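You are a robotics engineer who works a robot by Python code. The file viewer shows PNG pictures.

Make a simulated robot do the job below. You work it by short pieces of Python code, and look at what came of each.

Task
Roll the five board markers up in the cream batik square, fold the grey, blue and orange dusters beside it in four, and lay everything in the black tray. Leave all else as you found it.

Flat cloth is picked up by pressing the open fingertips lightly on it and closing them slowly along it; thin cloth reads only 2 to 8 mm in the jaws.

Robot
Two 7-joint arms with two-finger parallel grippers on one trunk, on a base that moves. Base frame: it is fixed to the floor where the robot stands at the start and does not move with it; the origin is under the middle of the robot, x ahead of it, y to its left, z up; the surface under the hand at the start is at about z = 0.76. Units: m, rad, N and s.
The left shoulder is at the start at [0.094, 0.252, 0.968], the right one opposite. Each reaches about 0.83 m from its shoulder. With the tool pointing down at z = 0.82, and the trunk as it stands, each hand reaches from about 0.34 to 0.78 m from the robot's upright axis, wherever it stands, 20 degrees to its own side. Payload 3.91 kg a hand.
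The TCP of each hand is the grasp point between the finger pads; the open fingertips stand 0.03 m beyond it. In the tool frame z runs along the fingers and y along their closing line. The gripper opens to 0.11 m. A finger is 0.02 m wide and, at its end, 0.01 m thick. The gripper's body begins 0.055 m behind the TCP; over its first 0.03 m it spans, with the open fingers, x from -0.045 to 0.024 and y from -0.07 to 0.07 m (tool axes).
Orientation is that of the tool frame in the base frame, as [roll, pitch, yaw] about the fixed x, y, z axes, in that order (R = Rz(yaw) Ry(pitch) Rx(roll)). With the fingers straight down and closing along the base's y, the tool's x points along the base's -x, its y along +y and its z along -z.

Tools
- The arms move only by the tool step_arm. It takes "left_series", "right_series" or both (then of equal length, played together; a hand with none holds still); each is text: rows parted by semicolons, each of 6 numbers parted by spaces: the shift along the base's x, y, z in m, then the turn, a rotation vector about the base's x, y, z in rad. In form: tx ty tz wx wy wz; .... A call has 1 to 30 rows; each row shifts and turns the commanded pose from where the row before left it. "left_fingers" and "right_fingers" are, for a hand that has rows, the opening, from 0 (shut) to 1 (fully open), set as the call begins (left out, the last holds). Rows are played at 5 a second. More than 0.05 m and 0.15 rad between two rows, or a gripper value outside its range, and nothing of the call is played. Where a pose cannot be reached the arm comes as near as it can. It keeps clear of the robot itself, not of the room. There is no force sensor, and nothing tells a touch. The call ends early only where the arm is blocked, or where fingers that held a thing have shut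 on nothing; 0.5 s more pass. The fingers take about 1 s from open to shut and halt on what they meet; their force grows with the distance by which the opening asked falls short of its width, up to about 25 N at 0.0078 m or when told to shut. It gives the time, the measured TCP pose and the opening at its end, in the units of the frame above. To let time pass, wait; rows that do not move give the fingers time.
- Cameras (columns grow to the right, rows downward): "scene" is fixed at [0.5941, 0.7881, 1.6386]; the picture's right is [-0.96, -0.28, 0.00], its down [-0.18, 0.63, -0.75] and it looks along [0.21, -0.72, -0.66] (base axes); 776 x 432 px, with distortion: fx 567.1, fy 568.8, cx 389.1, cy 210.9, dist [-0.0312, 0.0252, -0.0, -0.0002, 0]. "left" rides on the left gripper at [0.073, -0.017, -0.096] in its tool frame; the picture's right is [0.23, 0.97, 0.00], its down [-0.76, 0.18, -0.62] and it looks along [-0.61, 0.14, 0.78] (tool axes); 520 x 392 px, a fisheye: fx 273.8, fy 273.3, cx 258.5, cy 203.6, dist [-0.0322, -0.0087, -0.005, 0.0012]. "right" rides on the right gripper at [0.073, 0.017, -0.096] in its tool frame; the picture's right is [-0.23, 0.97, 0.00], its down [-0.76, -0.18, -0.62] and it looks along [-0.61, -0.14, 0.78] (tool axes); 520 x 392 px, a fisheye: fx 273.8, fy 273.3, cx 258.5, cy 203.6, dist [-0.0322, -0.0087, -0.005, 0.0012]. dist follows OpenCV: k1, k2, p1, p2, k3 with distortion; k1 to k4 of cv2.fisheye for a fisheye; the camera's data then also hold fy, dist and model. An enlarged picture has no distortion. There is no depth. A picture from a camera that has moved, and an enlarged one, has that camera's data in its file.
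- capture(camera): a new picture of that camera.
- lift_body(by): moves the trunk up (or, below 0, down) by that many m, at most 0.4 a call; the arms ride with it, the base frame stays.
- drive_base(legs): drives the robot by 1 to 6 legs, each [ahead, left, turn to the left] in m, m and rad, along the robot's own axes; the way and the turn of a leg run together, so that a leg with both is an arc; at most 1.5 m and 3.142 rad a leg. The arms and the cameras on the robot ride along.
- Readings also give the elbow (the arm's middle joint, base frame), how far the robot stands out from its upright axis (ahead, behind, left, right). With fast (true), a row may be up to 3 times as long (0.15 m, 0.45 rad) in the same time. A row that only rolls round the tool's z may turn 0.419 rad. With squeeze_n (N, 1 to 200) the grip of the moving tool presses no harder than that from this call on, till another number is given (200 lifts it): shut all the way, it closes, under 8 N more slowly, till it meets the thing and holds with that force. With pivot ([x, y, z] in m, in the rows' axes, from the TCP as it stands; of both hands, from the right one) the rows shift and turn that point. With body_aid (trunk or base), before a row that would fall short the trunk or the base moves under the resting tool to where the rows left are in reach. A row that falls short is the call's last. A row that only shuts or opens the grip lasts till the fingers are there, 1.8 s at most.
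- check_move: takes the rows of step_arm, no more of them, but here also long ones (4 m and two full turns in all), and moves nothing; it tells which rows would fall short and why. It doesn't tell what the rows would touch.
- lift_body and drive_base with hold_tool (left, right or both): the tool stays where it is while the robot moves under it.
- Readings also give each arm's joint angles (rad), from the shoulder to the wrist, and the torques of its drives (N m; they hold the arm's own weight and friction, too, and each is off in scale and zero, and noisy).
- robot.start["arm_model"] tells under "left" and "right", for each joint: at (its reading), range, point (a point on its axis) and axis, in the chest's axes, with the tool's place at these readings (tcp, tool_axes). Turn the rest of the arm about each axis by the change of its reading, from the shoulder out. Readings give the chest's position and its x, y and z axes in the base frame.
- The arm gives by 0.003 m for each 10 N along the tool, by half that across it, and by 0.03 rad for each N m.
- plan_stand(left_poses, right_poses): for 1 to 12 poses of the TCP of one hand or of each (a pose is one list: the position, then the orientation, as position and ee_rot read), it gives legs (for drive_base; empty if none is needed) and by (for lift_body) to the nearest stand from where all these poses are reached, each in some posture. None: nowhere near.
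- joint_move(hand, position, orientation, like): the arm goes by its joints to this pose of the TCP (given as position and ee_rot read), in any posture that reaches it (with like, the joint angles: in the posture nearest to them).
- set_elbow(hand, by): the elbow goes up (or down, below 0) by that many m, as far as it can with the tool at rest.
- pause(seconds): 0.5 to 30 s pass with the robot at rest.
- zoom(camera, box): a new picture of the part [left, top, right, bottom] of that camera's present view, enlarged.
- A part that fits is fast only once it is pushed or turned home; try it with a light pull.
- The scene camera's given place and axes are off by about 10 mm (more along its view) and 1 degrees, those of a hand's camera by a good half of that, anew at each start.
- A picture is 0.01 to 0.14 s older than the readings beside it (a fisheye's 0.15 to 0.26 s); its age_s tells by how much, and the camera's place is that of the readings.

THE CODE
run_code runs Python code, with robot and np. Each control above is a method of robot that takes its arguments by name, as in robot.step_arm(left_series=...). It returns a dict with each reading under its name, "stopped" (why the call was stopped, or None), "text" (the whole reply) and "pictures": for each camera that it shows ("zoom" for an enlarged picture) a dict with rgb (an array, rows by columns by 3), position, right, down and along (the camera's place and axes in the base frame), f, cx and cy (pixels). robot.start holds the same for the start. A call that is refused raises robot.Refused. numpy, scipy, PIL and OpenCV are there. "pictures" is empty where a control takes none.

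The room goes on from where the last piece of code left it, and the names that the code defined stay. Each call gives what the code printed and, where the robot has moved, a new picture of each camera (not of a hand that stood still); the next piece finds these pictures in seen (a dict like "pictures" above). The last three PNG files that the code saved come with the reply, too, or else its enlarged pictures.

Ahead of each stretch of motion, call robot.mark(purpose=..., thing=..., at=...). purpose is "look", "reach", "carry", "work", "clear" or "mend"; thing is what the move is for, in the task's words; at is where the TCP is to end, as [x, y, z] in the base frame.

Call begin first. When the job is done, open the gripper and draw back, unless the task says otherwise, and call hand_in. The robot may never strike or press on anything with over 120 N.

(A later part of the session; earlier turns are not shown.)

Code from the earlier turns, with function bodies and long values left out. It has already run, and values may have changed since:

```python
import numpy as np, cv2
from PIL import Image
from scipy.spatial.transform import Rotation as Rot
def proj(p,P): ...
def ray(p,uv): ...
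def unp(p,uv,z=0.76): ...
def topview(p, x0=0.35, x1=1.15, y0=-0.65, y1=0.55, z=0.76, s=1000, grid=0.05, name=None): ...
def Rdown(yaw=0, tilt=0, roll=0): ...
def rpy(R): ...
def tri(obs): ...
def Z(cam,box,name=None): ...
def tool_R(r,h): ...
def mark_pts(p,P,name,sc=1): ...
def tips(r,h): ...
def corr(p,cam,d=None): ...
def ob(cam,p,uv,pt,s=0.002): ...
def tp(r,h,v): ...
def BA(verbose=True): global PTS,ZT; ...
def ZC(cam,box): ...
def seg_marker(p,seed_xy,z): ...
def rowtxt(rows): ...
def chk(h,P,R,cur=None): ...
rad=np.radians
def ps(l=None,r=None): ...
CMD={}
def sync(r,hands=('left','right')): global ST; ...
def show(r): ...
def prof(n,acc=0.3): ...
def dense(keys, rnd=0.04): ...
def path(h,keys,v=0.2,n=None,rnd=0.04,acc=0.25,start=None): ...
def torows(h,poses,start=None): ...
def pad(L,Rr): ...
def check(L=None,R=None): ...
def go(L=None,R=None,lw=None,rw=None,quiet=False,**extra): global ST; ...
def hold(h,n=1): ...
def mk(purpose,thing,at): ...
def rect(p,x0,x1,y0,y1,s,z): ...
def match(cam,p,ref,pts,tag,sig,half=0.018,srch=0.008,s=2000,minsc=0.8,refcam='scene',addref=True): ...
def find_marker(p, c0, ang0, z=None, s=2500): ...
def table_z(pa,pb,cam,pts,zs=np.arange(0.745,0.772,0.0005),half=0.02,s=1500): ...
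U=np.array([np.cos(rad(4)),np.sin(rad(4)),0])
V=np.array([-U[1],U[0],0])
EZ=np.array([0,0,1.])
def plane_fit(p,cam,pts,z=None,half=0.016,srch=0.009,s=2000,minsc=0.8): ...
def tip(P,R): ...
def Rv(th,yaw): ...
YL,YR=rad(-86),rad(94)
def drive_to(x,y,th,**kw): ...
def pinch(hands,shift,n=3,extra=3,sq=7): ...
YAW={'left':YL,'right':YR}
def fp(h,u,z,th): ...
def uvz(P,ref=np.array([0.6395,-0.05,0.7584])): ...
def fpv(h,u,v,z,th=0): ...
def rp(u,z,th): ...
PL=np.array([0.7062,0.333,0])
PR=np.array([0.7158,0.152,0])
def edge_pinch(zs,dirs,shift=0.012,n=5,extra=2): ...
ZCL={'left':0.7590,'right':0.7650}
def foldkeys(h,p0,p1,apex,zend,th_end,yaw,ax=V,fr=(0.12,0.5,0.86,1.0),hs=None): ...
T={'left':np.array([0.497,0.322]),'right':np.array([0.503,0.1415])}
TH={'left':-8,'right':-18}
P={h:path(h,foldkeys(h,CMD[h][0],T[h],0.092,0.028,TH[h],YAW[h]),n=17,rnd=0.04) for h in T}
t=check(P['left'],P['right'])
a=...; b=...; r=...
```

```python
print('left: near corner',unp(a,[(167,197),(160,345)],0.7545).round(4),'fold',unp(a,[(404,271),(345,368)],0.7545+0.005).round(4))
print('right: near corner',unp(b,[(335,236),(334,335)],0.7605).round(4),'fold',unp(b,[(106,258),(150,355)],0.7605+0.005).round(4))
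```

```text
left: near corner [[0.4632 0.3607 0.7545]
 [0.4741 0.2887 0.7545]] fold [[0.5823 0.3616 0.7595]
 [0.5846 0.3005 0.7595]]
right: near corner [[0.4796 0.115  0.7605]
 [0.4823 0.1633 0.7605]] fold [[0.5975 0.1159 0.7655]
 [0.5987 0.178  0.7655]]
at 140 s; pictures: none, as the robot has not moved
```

```python
def tipof(h): p,R=CMD[h];return p+0.03*R[:,2]
def at_tip(h,dx=0,z=None,R=None,dy=0):
    t=tipof(h)+U*dx+V*dy
    if z is not None: t[2]=ZCL[h]+z
    return tip(t,CMD[h][1] if R is None else R)
r=go(path('left',[at_tip('left',0,0.0065)],n=3),path('right',[at_tip('right',0,0.008)],n=3),quiet=True)
r=go(hold('left',2),hold('right',2),lw=0.012,rw=0.012,squeeze_n=200,quiet=True)
mk('clear','grey duster',[0.49,0.14,0.85])
P={h:path(h,[at_tip(h,-0.022,0.009,Rv(rad(TH[h]/2),YAW[h])),at_tip(h,-0.022,0.06,Rv(0,YAW[h]))],n=8,rnd=0.012) for h in T}
t=check(P['left'],P['right']);print(t)
if 'every row' in t:
    r=go(P['left'],P['right'])
    a=ZC('left',[170,20,460,260]);b=ZC('right',[70,20,360,260]);ZS=ZC('scene',[360,300,560,432])
```

```text
every row is in reach
left [0.4738, 0.3202, 0.849] err [-1.3 -0.3  0. ] rot [-0.1 -0.1 -0.1] w 0.0125 elb [0.3243, 0.5901, 1.0231] 
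   q [2.583, 1.133, -1.7, 2.381, 1.815, -1.595, -0.344] tq [5.81, -1.34, 7.08, -4.42, 0.1, 0.01, -0.12]
right [0.4803, 0.1396, 0.8557] err [-0.8 -0.4  0.7] rot [-0.1 -0.2  0.2] w 0.0125 elb [0.5439, -0.1608, 1.0731] 
   q [2.55, 0.012, -1.616, 1.829, 1.874, -1.452, 0.23] tq [13.21, 1.5, 9.91, -3.49, 0.15, 0.09, -0.3]
t 148.7 stopped None base [0.1173, 0.0294, 0.082] chest [0.1944, 0.0369, 0.9803]
at 149 s; pictures: scene, right, left, 370_zoom.png, 371_zoom.png, 372_zoom.png
```

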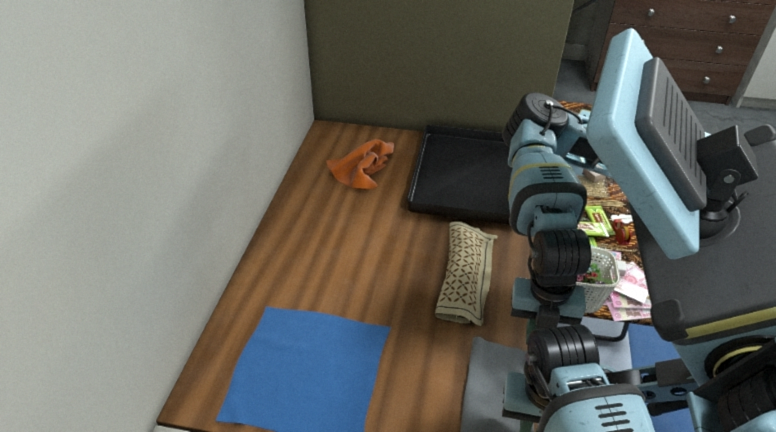

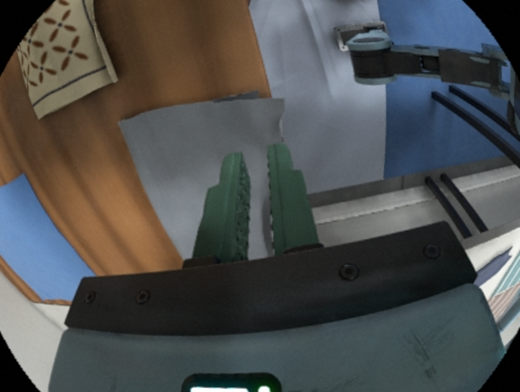

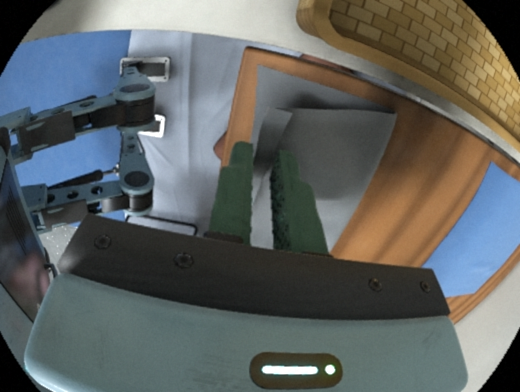

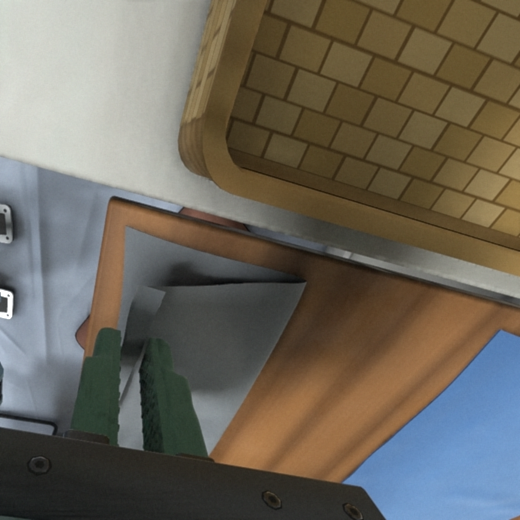

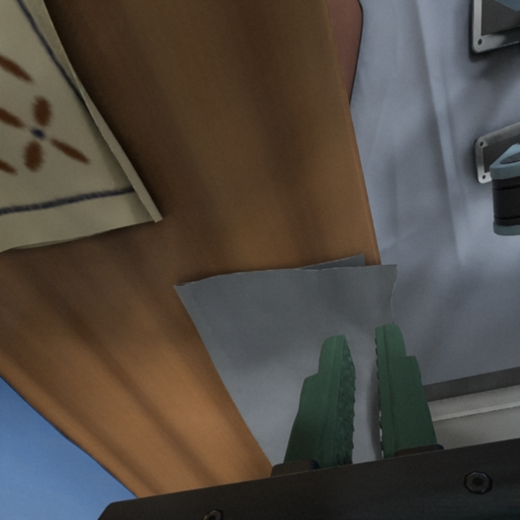

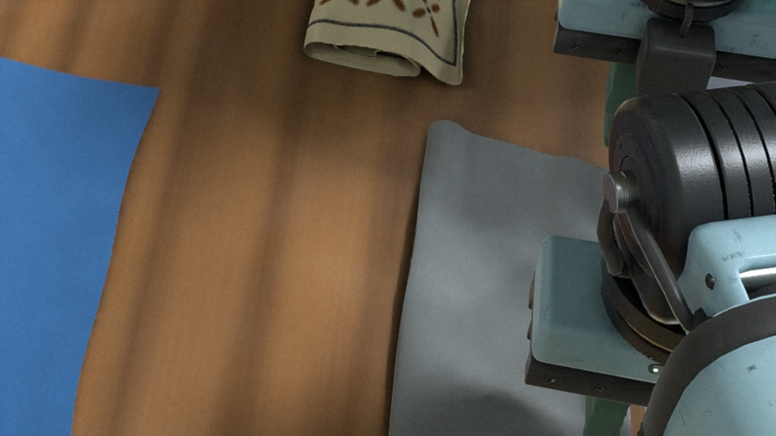

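```python
a=ZC('left',[220,50,410,255]);b=ZC('right',[105,70,310,270])
topview(a,0.44,0.61,0.20,0.39,z=0.756,s=4000,grid=0.01,name='a.png');topview(b,0.44,0.61,0.09,0.28,z=0.762,s=4000,grid=0.01,name='b.png');Image.fromarray(a['rgb']).save('c.png')
```

```text
at 149 s; pictures: a.png, b.png, c.png
```

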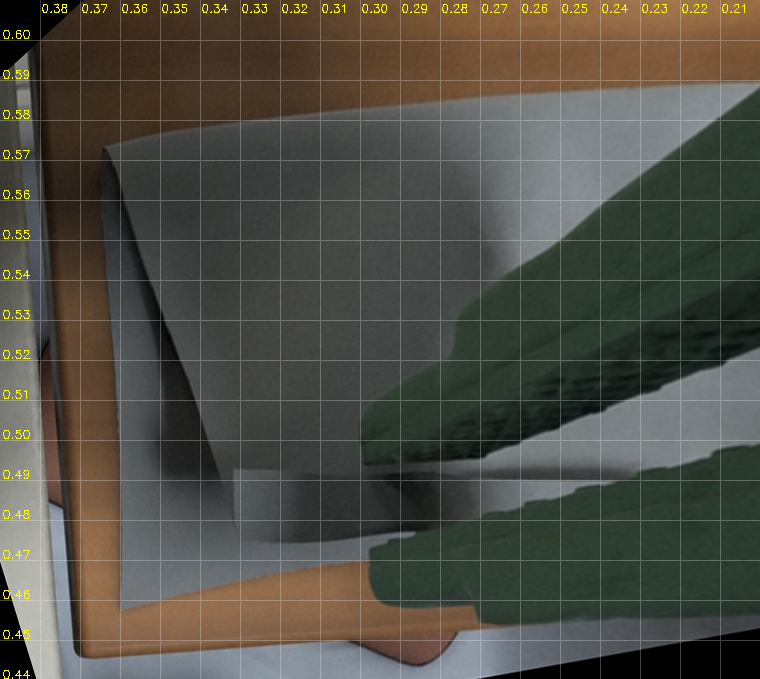

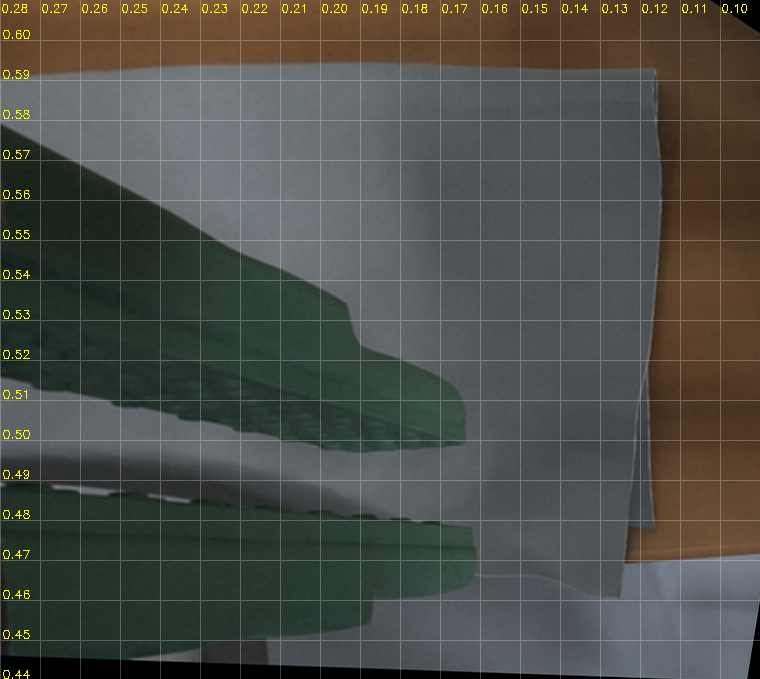

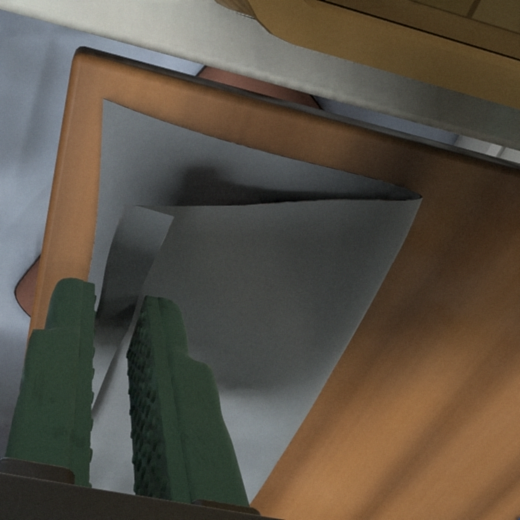

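```python
a=ZC('left',[235,95,315,245]);ZS=ZC('scene',[450,380,550,432]);b=ZC('right',[200,130,340,270])
```

```text
at 149 s; pictures: 376_zoom.png, 377_zoom.png, 378_zoom.png
```

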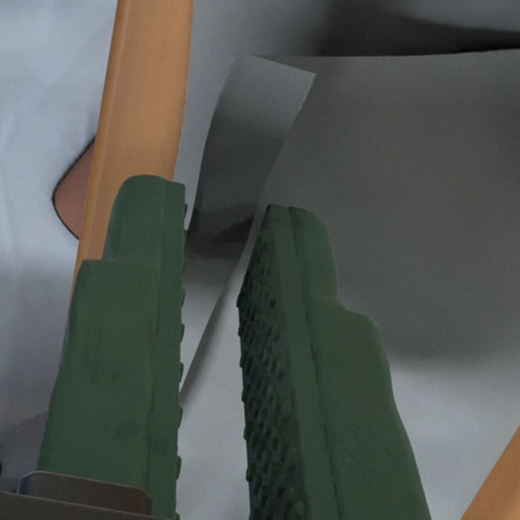

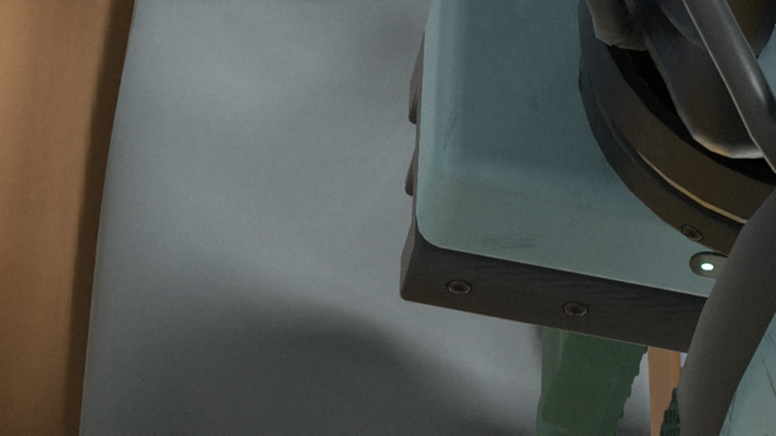

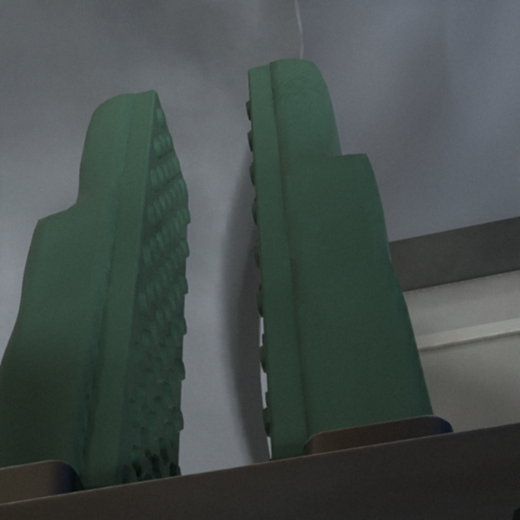

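```python
mk('mend','grey duster',[0.452,0.33,0.795])
zl=ZCL['left']
Lp=path('left',[tip((0.515,0.296,zl+0.05),Rv(rad(5),YL)),tip((0.522,0.292,zl+0.009),Rv(rad(10),YL))],n=6,rnd=0.015)
Lp+=path('left',[tip((0.478,0.312,zl+0.0075),Rv(rad(12),YL)),tip((0.44,0.33,zl+0.0075),Rv(rad(14),YL))],n=7,rnd=0.01,start=Lp[-1])
Lp+=path('left',[tip((0.442,0.325,zl+0.05),Rv(rad(12),YL)),tip((0.47,0.29,zl+0.08),Rv(rad(5),rad(-70)))],n=6,rnd=0.02,start=Lp[-1])
Rp=path('right',[((0.55,0.07,0.87),Rv(0,YR)),((0.75,0.08,0.85),Rv(0,YR))],n=12)
t=check(Lp,Rp);print(t)
if 'every row' in t:
    r=go(Lp,Rp,lw=0,rw=0.028)
    a=ZC('left',[130,0,460,260]);topview(a,0.43,0.62,0.09,0.39,z=0.757,s=3000,grid=0.01,name='a.png')
    ZS=ZC('scene',[420,310,560,432]);Image.fromarray(ZS['rgb']).save('c.png')
```

```text
every row is in reach
left [0.4723, 0.2895, 0.8691] err [-0.3 -0.7  0.2] rot [-0.  0. -0.] w 0.0021 elb [0.356, 0.569, 1.0451] 
   q [2.639, 1.004, -1.7, 2.316, 1.967, -1.611, -0.003] tq [6.52, -0.86, 6.72, -4.73, 0.01, 0.15, -0.2]
right [0.7491, 0.0792, 0.8502] err [-0.9 -0.8  0.2] rot [-0.   0.1  0.2] w 0.0283 elb [0.5561, -0.1611, 1.0279] 
   q [2.424, 0.012, -1.702, 0.929, 1.806, -1.588, -0.658] tq [19.25, 0.2, 8.49, -2.88, 0.22, 0.07, -0.31]
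t 152.9 stopped None base [0.1174, 0.0294, 0.082] chest [0.1949, 0.0367, 0.9785]
at 153 s; pictures: scene, right, left, a.png, c.png
```

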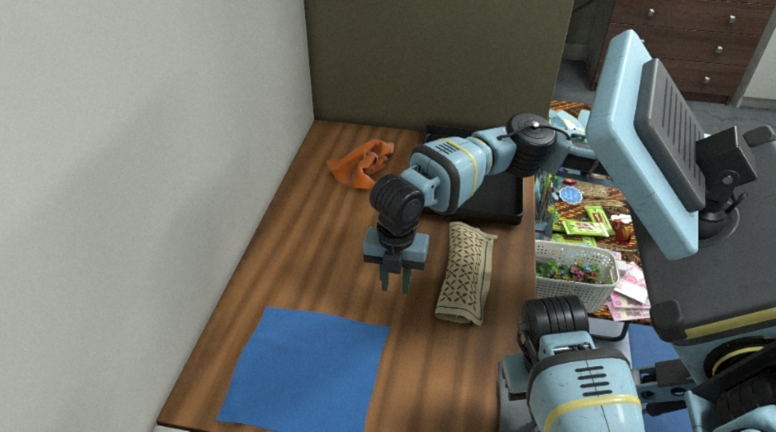

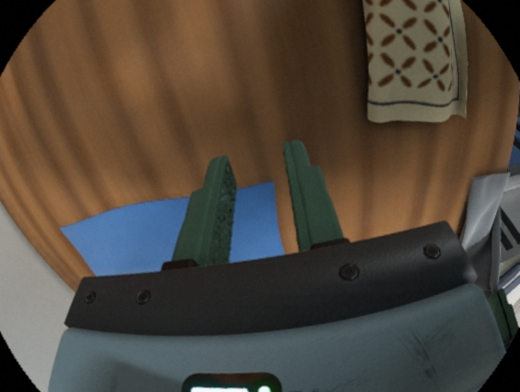

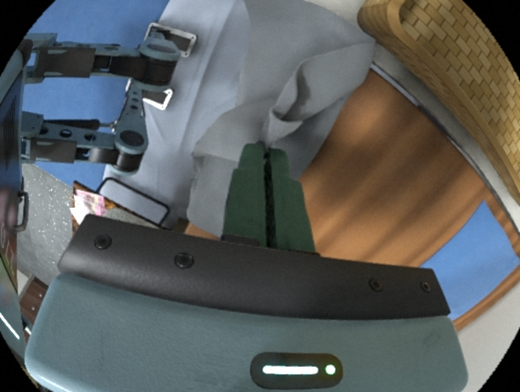

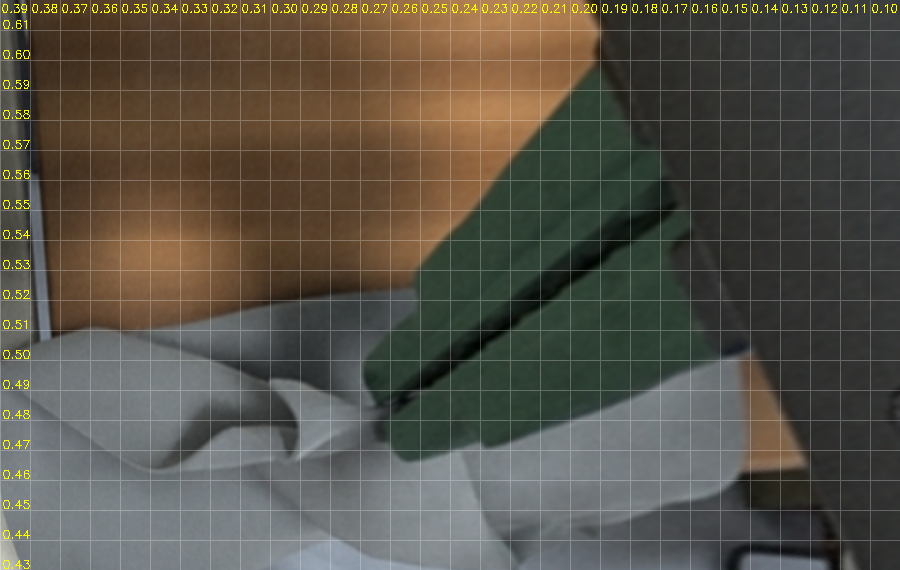

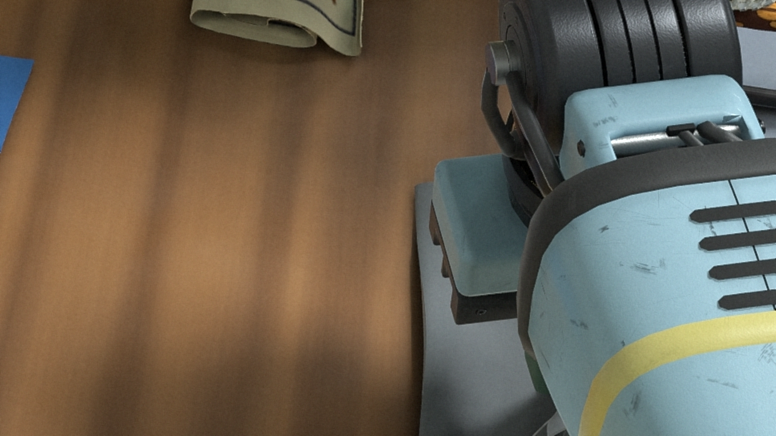

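```python
a=ZC('left',[150,0,420,250]);b=ZC('right',[440,150,520,330]);ZS=ZC('scene',[480,340,620,432])
Image.fromarray(cv2.resize(a['rgb'],None,fx=1.8,fy=1.8,interpolation=cv2.INTER_CUBIC)).save('a.png');Image.fromarray(cv2.resize(b['rgb'],None,fx=1.8,fy=1.8,interpolation=cv2.INTER_CUBIC)).save('b.png');Image.fromarray(ZS['rgb']).save('c.png')
```

```text
at 153 s; pictures: a.png, b.png, c.png
```

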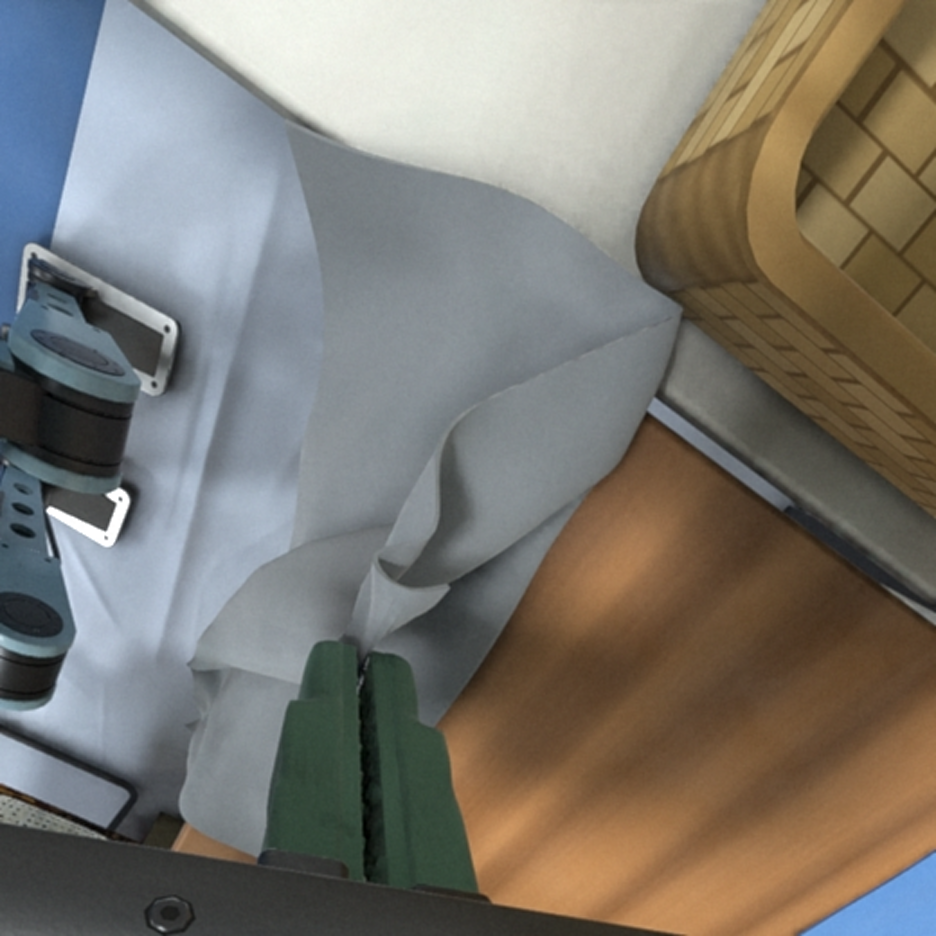

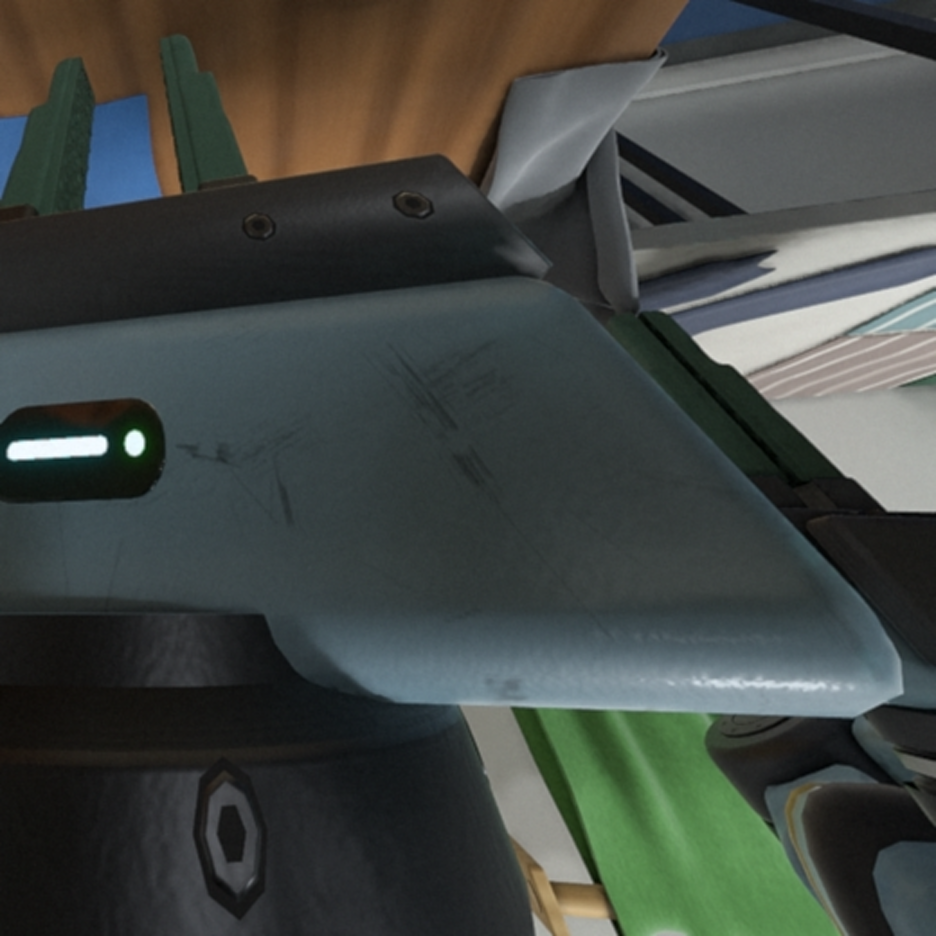

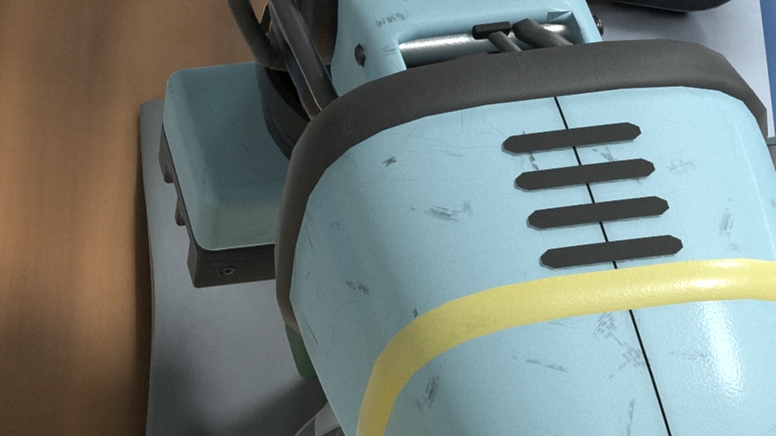

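```python
def s18(u,v,k=1.8): return ((u+.5)/k-.5,(v+.5)/k-.5)
for ul in [(190,662),(185,722),(181,800)]:
    print(ul,tri([(a,s18(*ul)),(b,s18(664,53))]))
print('spine R',unp(b,[s18(512,80)],0.765),'edge at table',unp(b,[s18(655,52)],0.762))
print('NL corner ray',[unp(a,[s18(288,122)],z)[0].round(3) for z in (0.76,0.73,0.70,0.67)])
print('spine L',[unp(a,[s18(682,312)],z)[0].round(3) for z in (0.76,0.77,0.75)])
b2=ZC('right',[462,160,519,240]);a2=ZC('left',[175,120,260,240])
Image.fromarray((255*(b2['rgb']/255.)**0.8).astype(np.uint8)).save('b.png');Image.fromarray(a2['rgb']).save('a.png')
```

```text
(190, 662) (array([0.4209, 0.1862, 0.7203]), [0.012, 0.012])
(185, 722) (array([0.4364, 0.172 , 0.7359]), [0.0059, 0.0059])
(181, 800) (array([0.457 , 0.1544, 0.7564]), [0.0013, 0.0013])
spine R [[0.54288412 0.15339886 0.765     ]] edge at table [[0.47207555 0.14899671 0.762     ]]
NL corner ray [array([0.39 , 0.367, 0.76 ]), array([0.383, 0.369, 0.73 ]), array([0.376, 0.372, 0.7  ]), array([0.368, 0.374, 0.67 ])]
spine L [array([0.497, 0.393, 0.76 ]), array([0.494, 0.391, 0.77 ]), array([0.499, 0.395, 0.75 ])]
at 153 s; pictures: b.png, a.png
```

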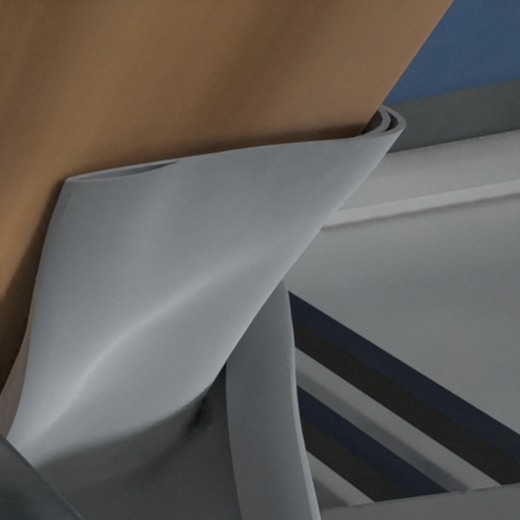

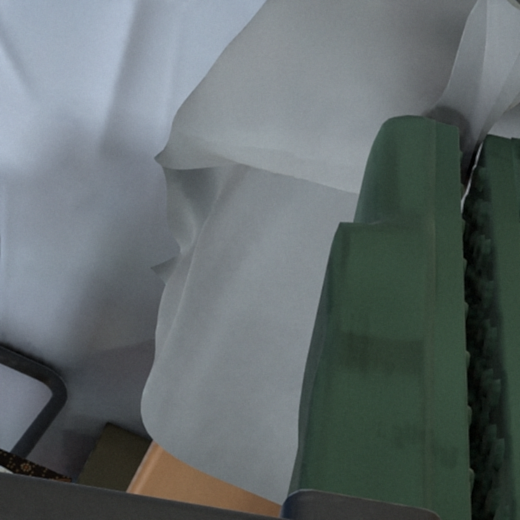

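```python
mk('mend','grey duster',[0.52,0.245,0.797])
RL=Rdown(YL,rad(18));RR=Rdown(rad(100),rad(14))
Lp=path('left',[tip((0.478,0.325,0.822),RL)],n=6)
Rp=path('right',[tip((0.60,0.2,0.83),RR),tip((0.53,0.243,0.805),RR)],n=10)
t=check(Lp,Rp);print(t)
if 'every row' in t:
    r=go(Lp,Rp,rw=0.036)
    b=ZC('right',[130,20,420,270]);topview(b,0.42,0.60,0.12,0.36,z=0.766,s=3500,grid=0.01,name='b.png')
    a=ZC('left',[150,0,420,250]);Image.fromarray(a['rgb']).save('a.png');Image.fromarray(b['rgb']).save('c.png')
```

```text
every row is in reach
left [0.4767, 0.3336, 0.8507] err [-0.7 -0.6  0.2] rot [0.2 0.1 0.2] w 0.0021 elb [0.262, 0.6141, 0.9961] 
   q [2.519, 1.349, -1.66, 2.334, 1.929, -1.41, -0.595] tq [5.4, -1.85, 7.37, -3.38, 0.27, 0.3, -0.04]
right [0.5302, 0.235, 0.8343] err [-1.1 -0.9  0.2] rot [-0.  -0.1 -0.1] w 0.0364 elb [0.546, -0.1189, 1.0291] 
   q [2.412, -0.115, -1.614, 1.503, 1.773, -1.274, -0.054] tq [15.44, 0.88, 10.8, -2.36, 0.31, 0.2, -0.31]
t 155.4 stopped None base [0.1174, 0.0294, 0.082] chest [0.1944, 0.0367, 0.9809]
at 155 s; pictures: scene, right, left, b.png, a.png, c.png
```

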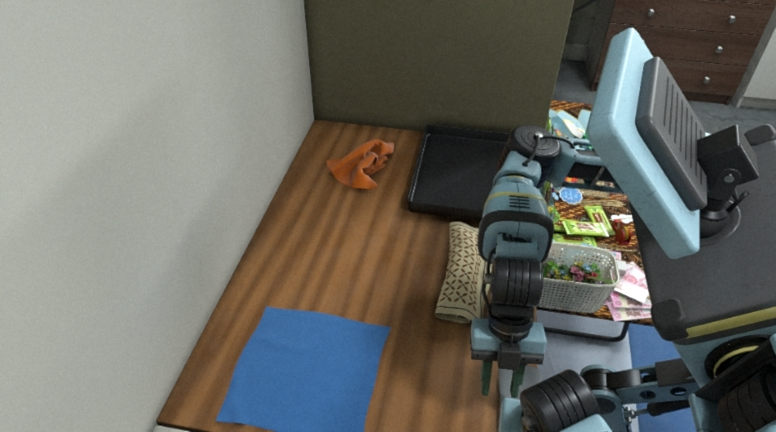

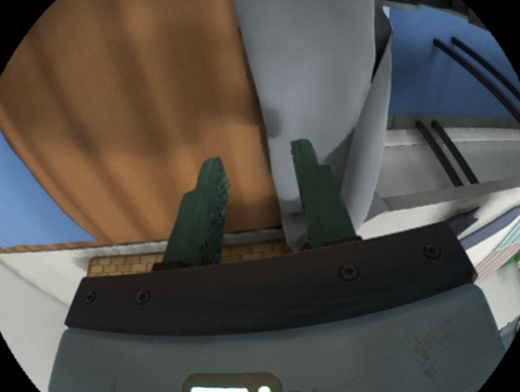

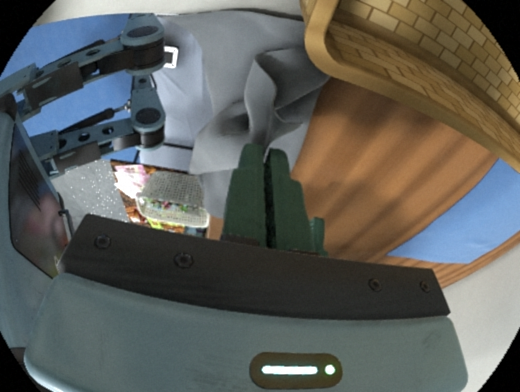

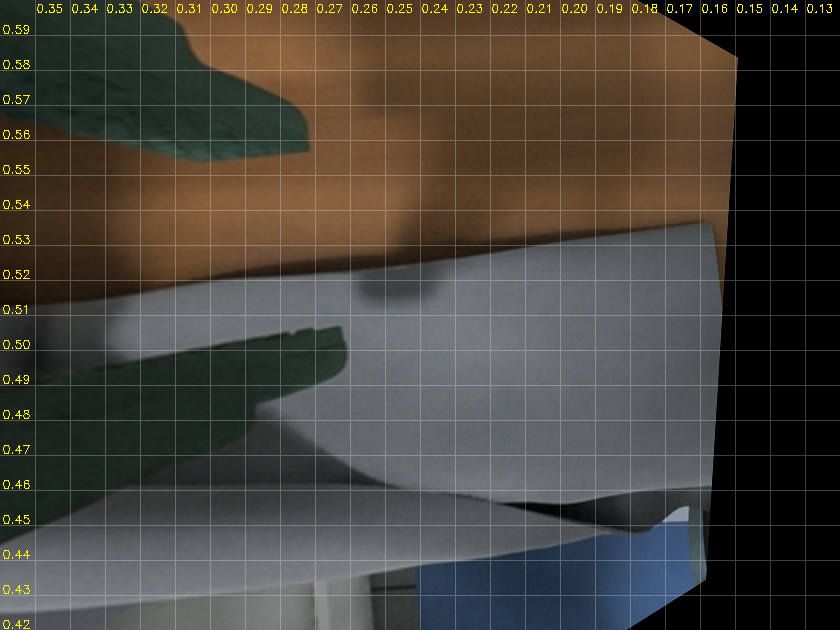

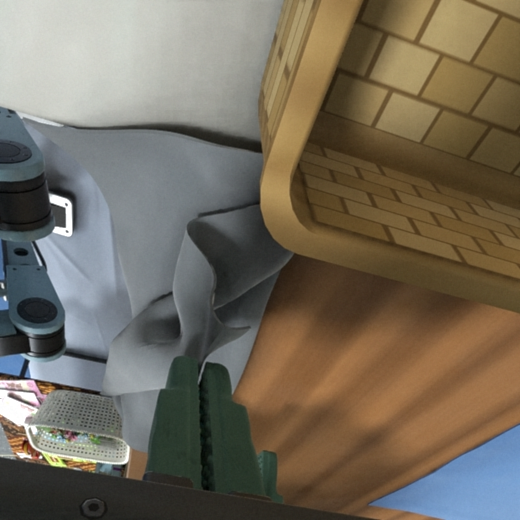

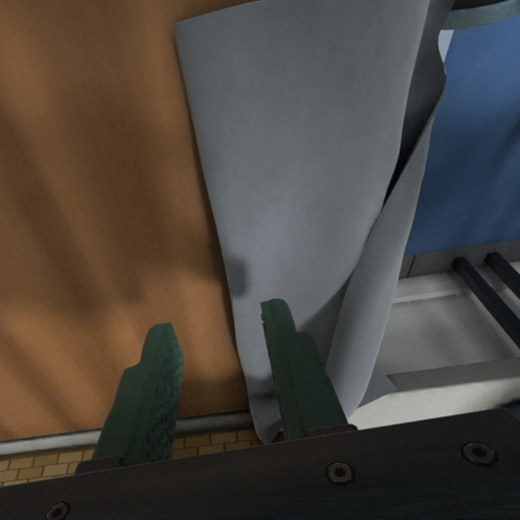

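```python
g=np.array([0.5125,0.245,0])
r=go(R=path('right',[tip(g+EZ*0.785,RR),tip(g+EZ*0.7655,RR)],n=5,rnd=0.01),quiet=True);print(r['right_position'],CMD['right'][0].round(4))
p,R=CMD['right']
r=go(R=[(p-U*0.006*min(1,(i+1)/5),R) for i in range(8)],rw=0,squeeze_n=7)
b=Z('right',[170,60,350,220])
```

```text
[0.5127, 0.2371, 0.7947] [0.5138 0.2379 0.7946]
left [0.4766, 0.3337, 0.8509] err [-0.8 -0.5  0.4] rot [ 0.2 -0.   0.2] w 0.0021 elb [0.262, 0.6141, 0.9961] 
   q [2.519, 1.349, -1.66, 2.334, 1.929, -1.412, -0.595] tq [4.77, -1.44, 6.82, -3.71, 0.19, 0.36, -0.13]
right [0.5073, 0.2365, 0.7954] err [-0.5 -0.9  0.8] rot [ 0.1 -0.1 -0. ] w 0.0104 elb [0.547, -0.1139, 1.0089] 
   q [2.356, -0.129, -1.663, 1.576, 1.693, -1.216, 0.03] tq [14.63, 0.4, 10.68, -2.71, 0.23, 0.25, -0.37]
t 158.8 stopped None base [0.1174, 0.0294, 0.082] chest [0.1943, 0.0367, 0.981]
at 159 s; pictures: scene, right, 396_zoom.png
```

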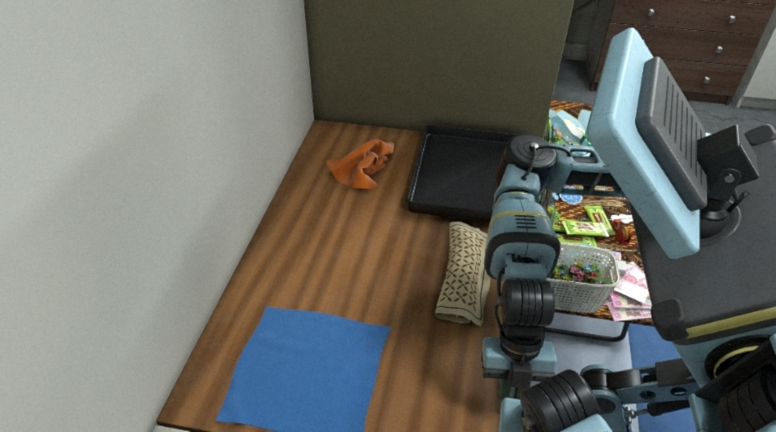

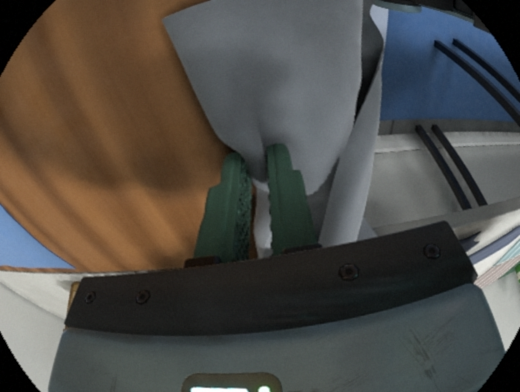

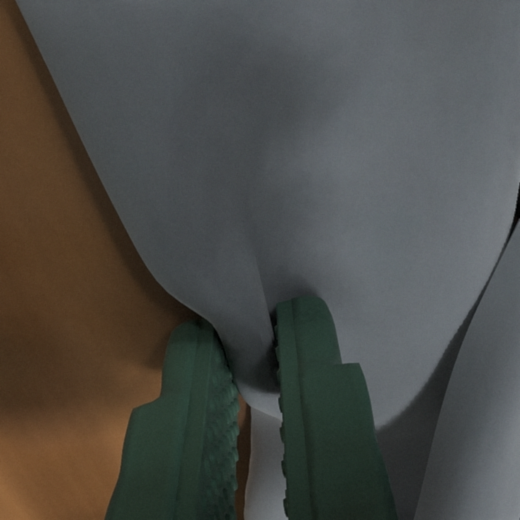

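```python
r=go(R=hold('right',3),rw=0,squeeze_n=7,quiet=True);print(r['right_width'])
r=go(R=hold('right',1),rw=0,squeeze_n=15,quiet=True);print(r['right_width'])
if r['right_width']>0.0015:
    mk('mend','grey duster',[0.64,0.215,0.80])
    RR2=Rdown(rad(94),rad(12))
    Rp=path('right',[tip((0.515,0.243,0.773),RR),tip((0.645,0.222,0.772),RR2)],n=10,rnd=0.01)
    Lp=path('left',[tip((0.585,0.312,0.815),RL)],n=10)
    t=check(Lp,Rp);print(t)
    if 'every row' in t:
        r=go(Lp,Rp)
        b=ZC('right',[130,0,470,270]);a=ZC('left',[100,0,420,250]);ZS=ZC('scene',[380,300,560,432])
```

```text
0.0104
0.0096
every row is in reach
left [0.5836, 0.3206, 0.8435] err [-0.8 -0.6 -0. ] rot [0.3 0.1 0.1] w 0.0021 elb [0.348, 0.5809, 1.0069] 
   q [2.463, 1.072, -1.684, 1.972, 1.911, -1.375, -0.7] tq [8.08, -0.84, 8.04, -3.36, 0.05, 0.41, -0.07]
right [0.6439, 0.2152, 0.8014] err [-1.5 -0.6  0.1] rot [ 0.2 -0.1  0.2] w 0.0094 elb [0.5501, -0.1181, 0.9969] 
   q [2.327, -0.117, -1.651, 1.157, 1.761, -1.321, -0.304] tq [18.0, 0.28, 9.65, -1.93, 0.19, 0.32, -0.29]
t 163.0 stopped None base [0.1174, 0.0294, 0.082] chest [0.1948, 0.037, 0.9788]
at 163 s; pictures: scene, right, left, 402_zoom.png, 403_zoom.png, 404_zoom.png
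```

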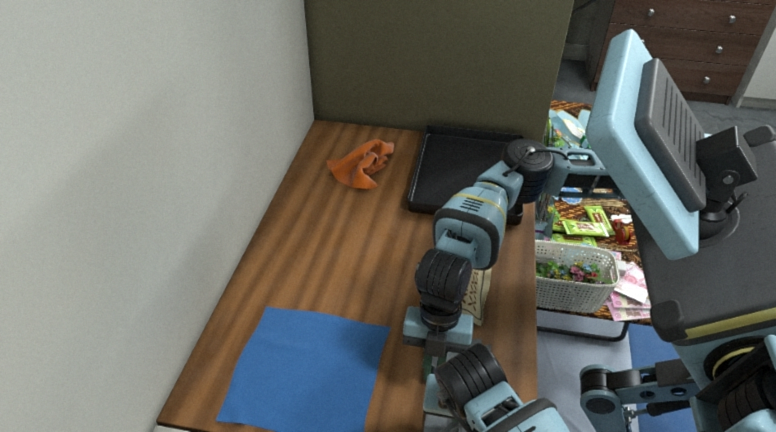

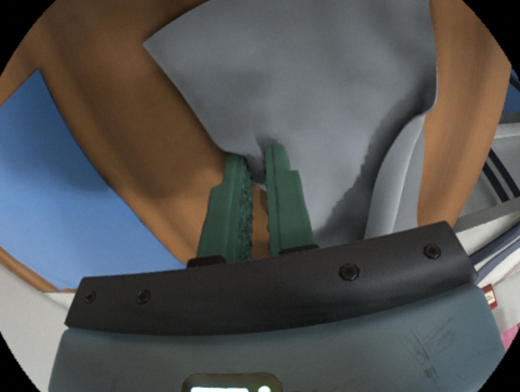

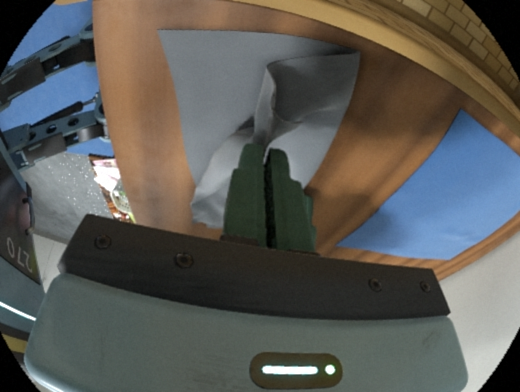

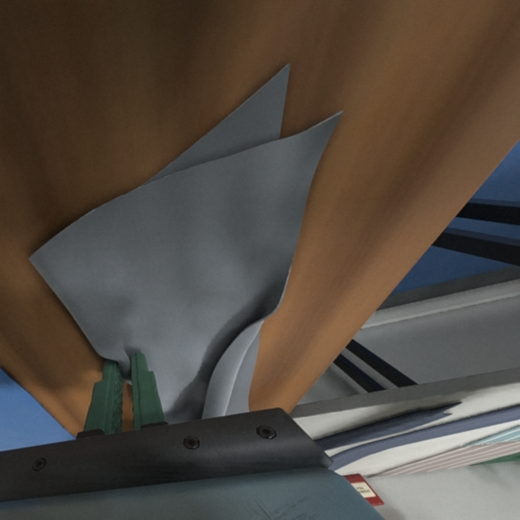

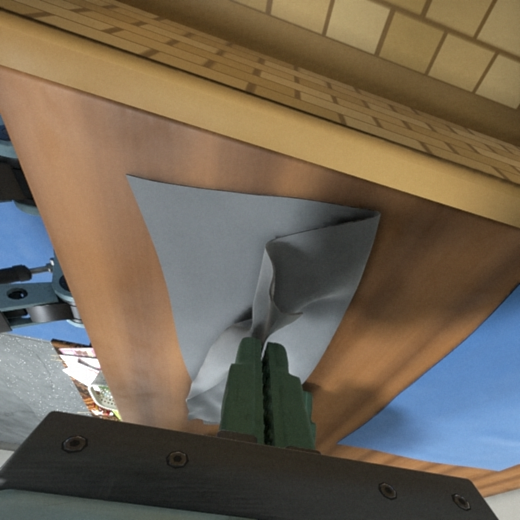

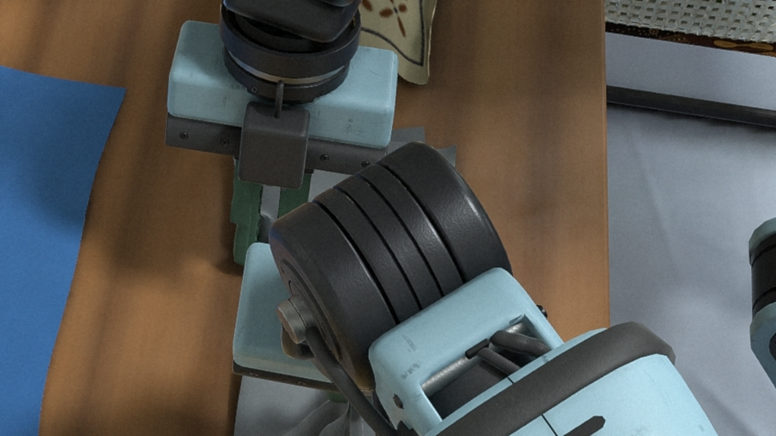

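```python
print('R top',unp(b,[(341,111)],0.763).round(4),'R bottom',unp(b,[(290,64)],0.761).round(4),'spine',unp(b,[(29,258)],0.765).round(4))
print('L bottom',unp(a,[(127,175),(160,255),(183,350)],0.755).round(4),'spine',unp(a,[(380,212)],0.76).round(4))
topview(b,0.48,0.70,0.09,0.30,z=0.763,s=3000,grid=0.01,name='b.png');topview(a,0.48,0.70,0.14,0.39,z=0.757,s=3000,grid=0.01,name='a.png')
a2=ZC('left',[215,40,335,180]);Image.fromarray(a2['rgb']).save('c.png')
```

```text
R top [[0.5488 0.1253 0.763 ]] R bottom [[0.571 0.113 0.761]] spine [[0.6824 0.1468 0.765 ]]
L bottom [[0.4987 0.3471 0.755 ]
 [0.5149 0.3104 0.755 ]
 [0.5346 0.2298 0.755 ]] spine [[0.6226 0.3733 0.76  ]]
at 163 s; pictures: b.png, a.png, c.png
```

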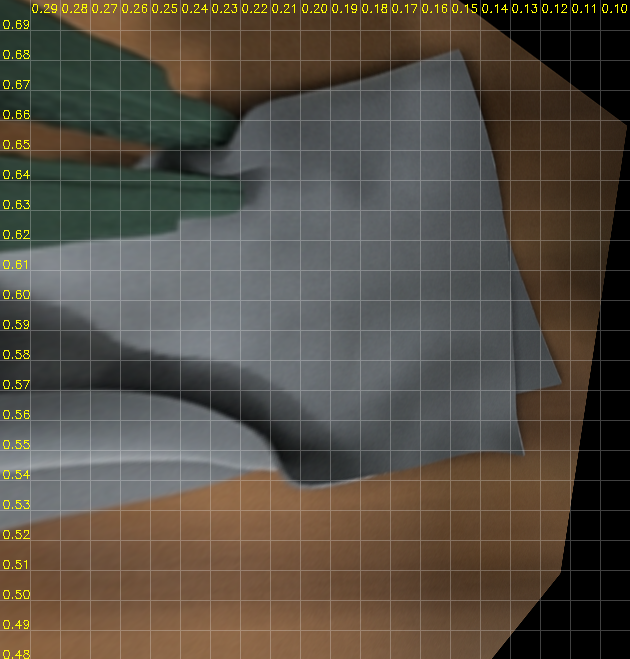

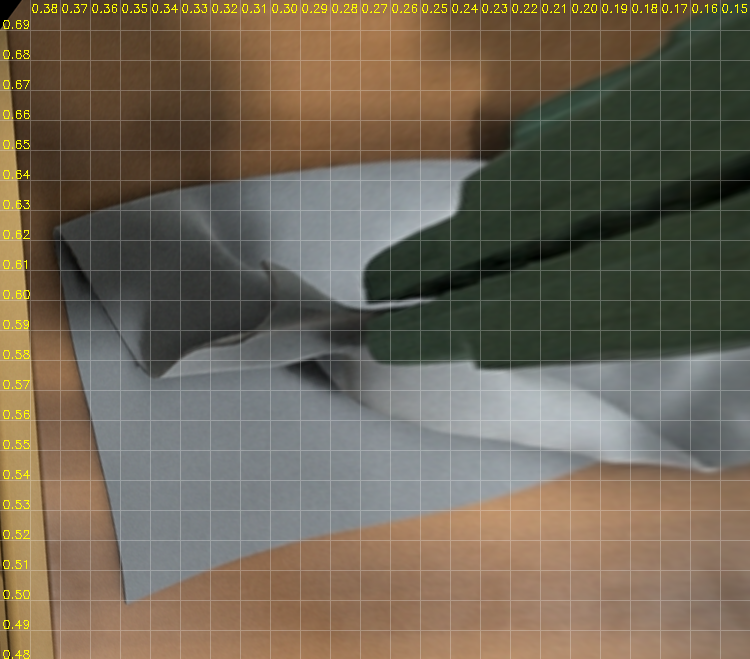

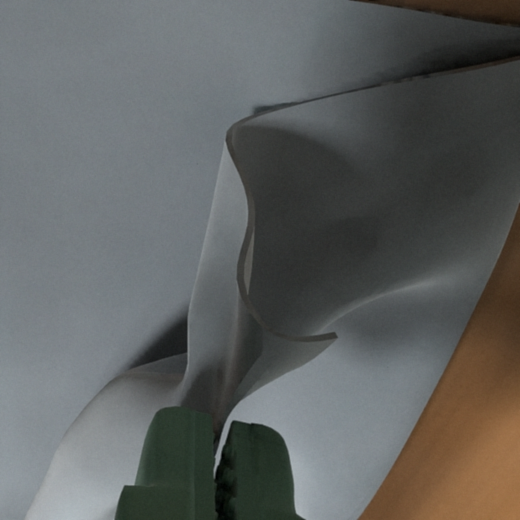

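```python
def Rax(th,yaw,sgn):
    # tool down with given yaw, then tilted by th about the fold axis (tool x); th<0: fingers point away from the robot
    a=yaw+sgn*np.pi/2;vv=np.array([-np.sin(a),np.cos(a),0]);return Rot.from_rotvec(vv*th).as_matrix()@Rdown(yaw)
RL2=Rax(rad(-18),rad(-73),1)
mk('work','grey duster',[0.52,0.317,0.796])
Lp=path('left',[tip((0.53,0.318,0.795),RL2),tip((0.526,0.318,0.771),RL2)],n=9,rnd=0.02)
t=check(Lp);print(t)
if 'every row' in t:
    r=go(Lp)
    b=ZC('right',[130,0,470,270]);a=ZC('left',[130,0,420,250]);a2=ZC('left',[215,70,315,180])
```

```text
every row is in reach
left [0.5169, 0.3145, 0.8003] err [-0.2 -0.8  0.8] rot [-0.3  0.1 -0. ] w 0.0021 elb [0.3438, 0.582, 1.0111] 
   q [2.51, 1.077, -1.827, 2.459, 1.339, -1.468, 0.038] tq [5.81, -0.89, 6.64, -2.85, -0.59, 0.18, -0.2]
right [0.644, 0.2151, 0.8014] err [-1.4 -0.7  0.1] rot [ 0.2 -0.1  0.2] w 0.0094 elb [0.5501, -0.1181, 0.9969] 
   q [2.325, -0.117, -1.653, 1.157, 1.761, -1.319, -0.304] tq [17.74, -0.29, 9.88, -2.22, 0.24, 0.21, -0.33]
t 165.1 stopped None base [0.1174, 0.0294, 0.082] chest [0.1947, 0.037, 0.9793]
at 165 s; pictures: scene, left, 409_zoom.png, 410_zoom.png, 411_zoom.png
```

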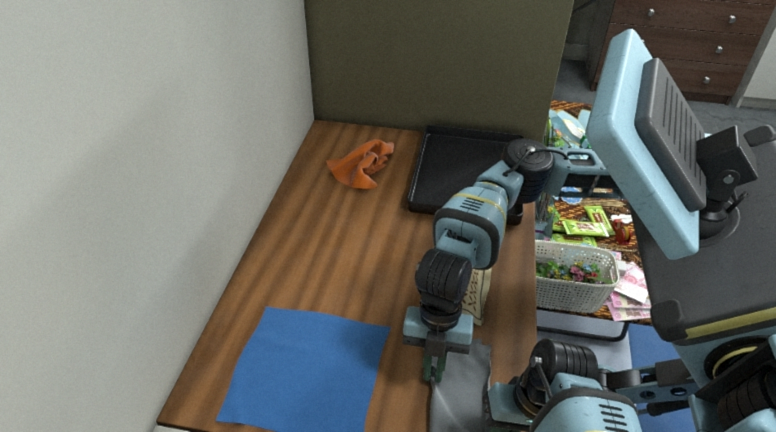

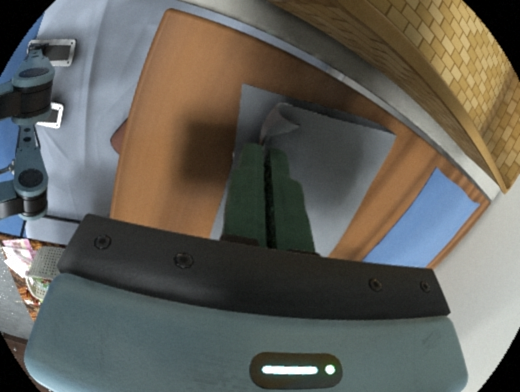

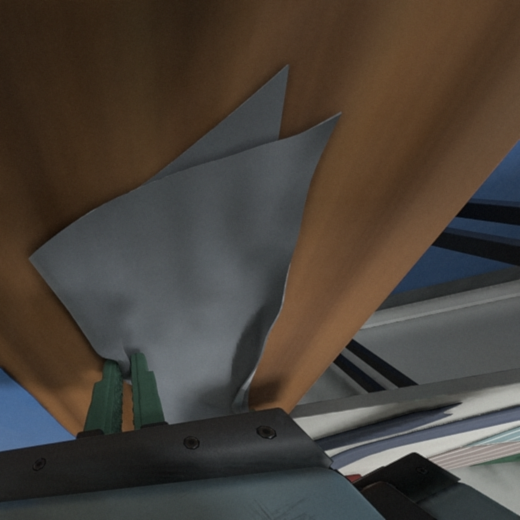

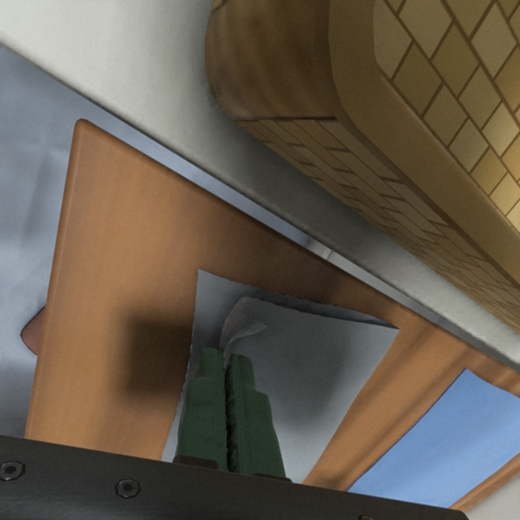

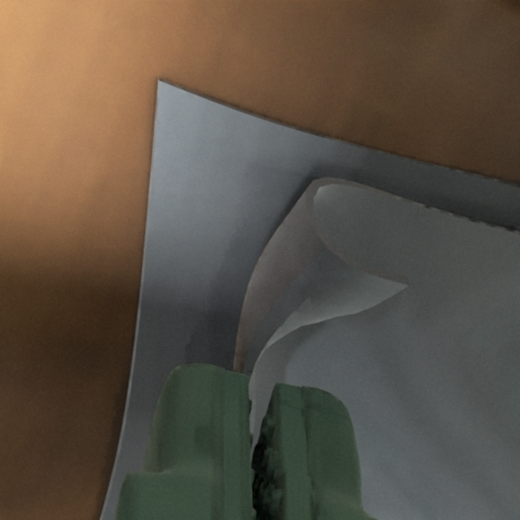

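```python
Ug=np.array([np.cos(rad(13)),np.sin(rad(13)),0]);Vg=np.array([-Ug[1],Ug[0],0])
p,R=CMD['left']
r=go(L=[(p-Ug*0.004*(i+1),R) for i in range(3)],lw=0.028,squeeze_n=200)
a2=ZC('left',[195,70,335,200])
```

```text
left [0.5049, 0.3121, 0.8004] err [-0.5 -0.5  0.9] rot [-0.2  0.  -0. ] w 0.0281 elb [0.3418, 0.5841, 1.011] 
   q [2.508, 1.086, -1.822, 2.499, 1.337, -1.48, 0.07] tq [6.15, -0.57, 6.28, -2.26, -0.4, 0.1, -0.13]
right [0.6441, 0.215, 0.8014] err [-1.3 -0.8  0.1] rot [ 0.2 -0.1  0.2] w 0.0094 elb [0.5501, -0.1181, 0.9969] 
   q [2.325, -0.117, -1.653, 1.157, 1.761, -1.319, -0.304] tq [17.54, -0.21, 9.79, -2.23, 0.29, 0.23, -0.32]
t 166.1 stopped None base [0.1174, 0.0294, 0.082] chest [0.1946, 0.0369, 0.9793]
at 166 s; pictures: scene, left, 414_zoom.png
```

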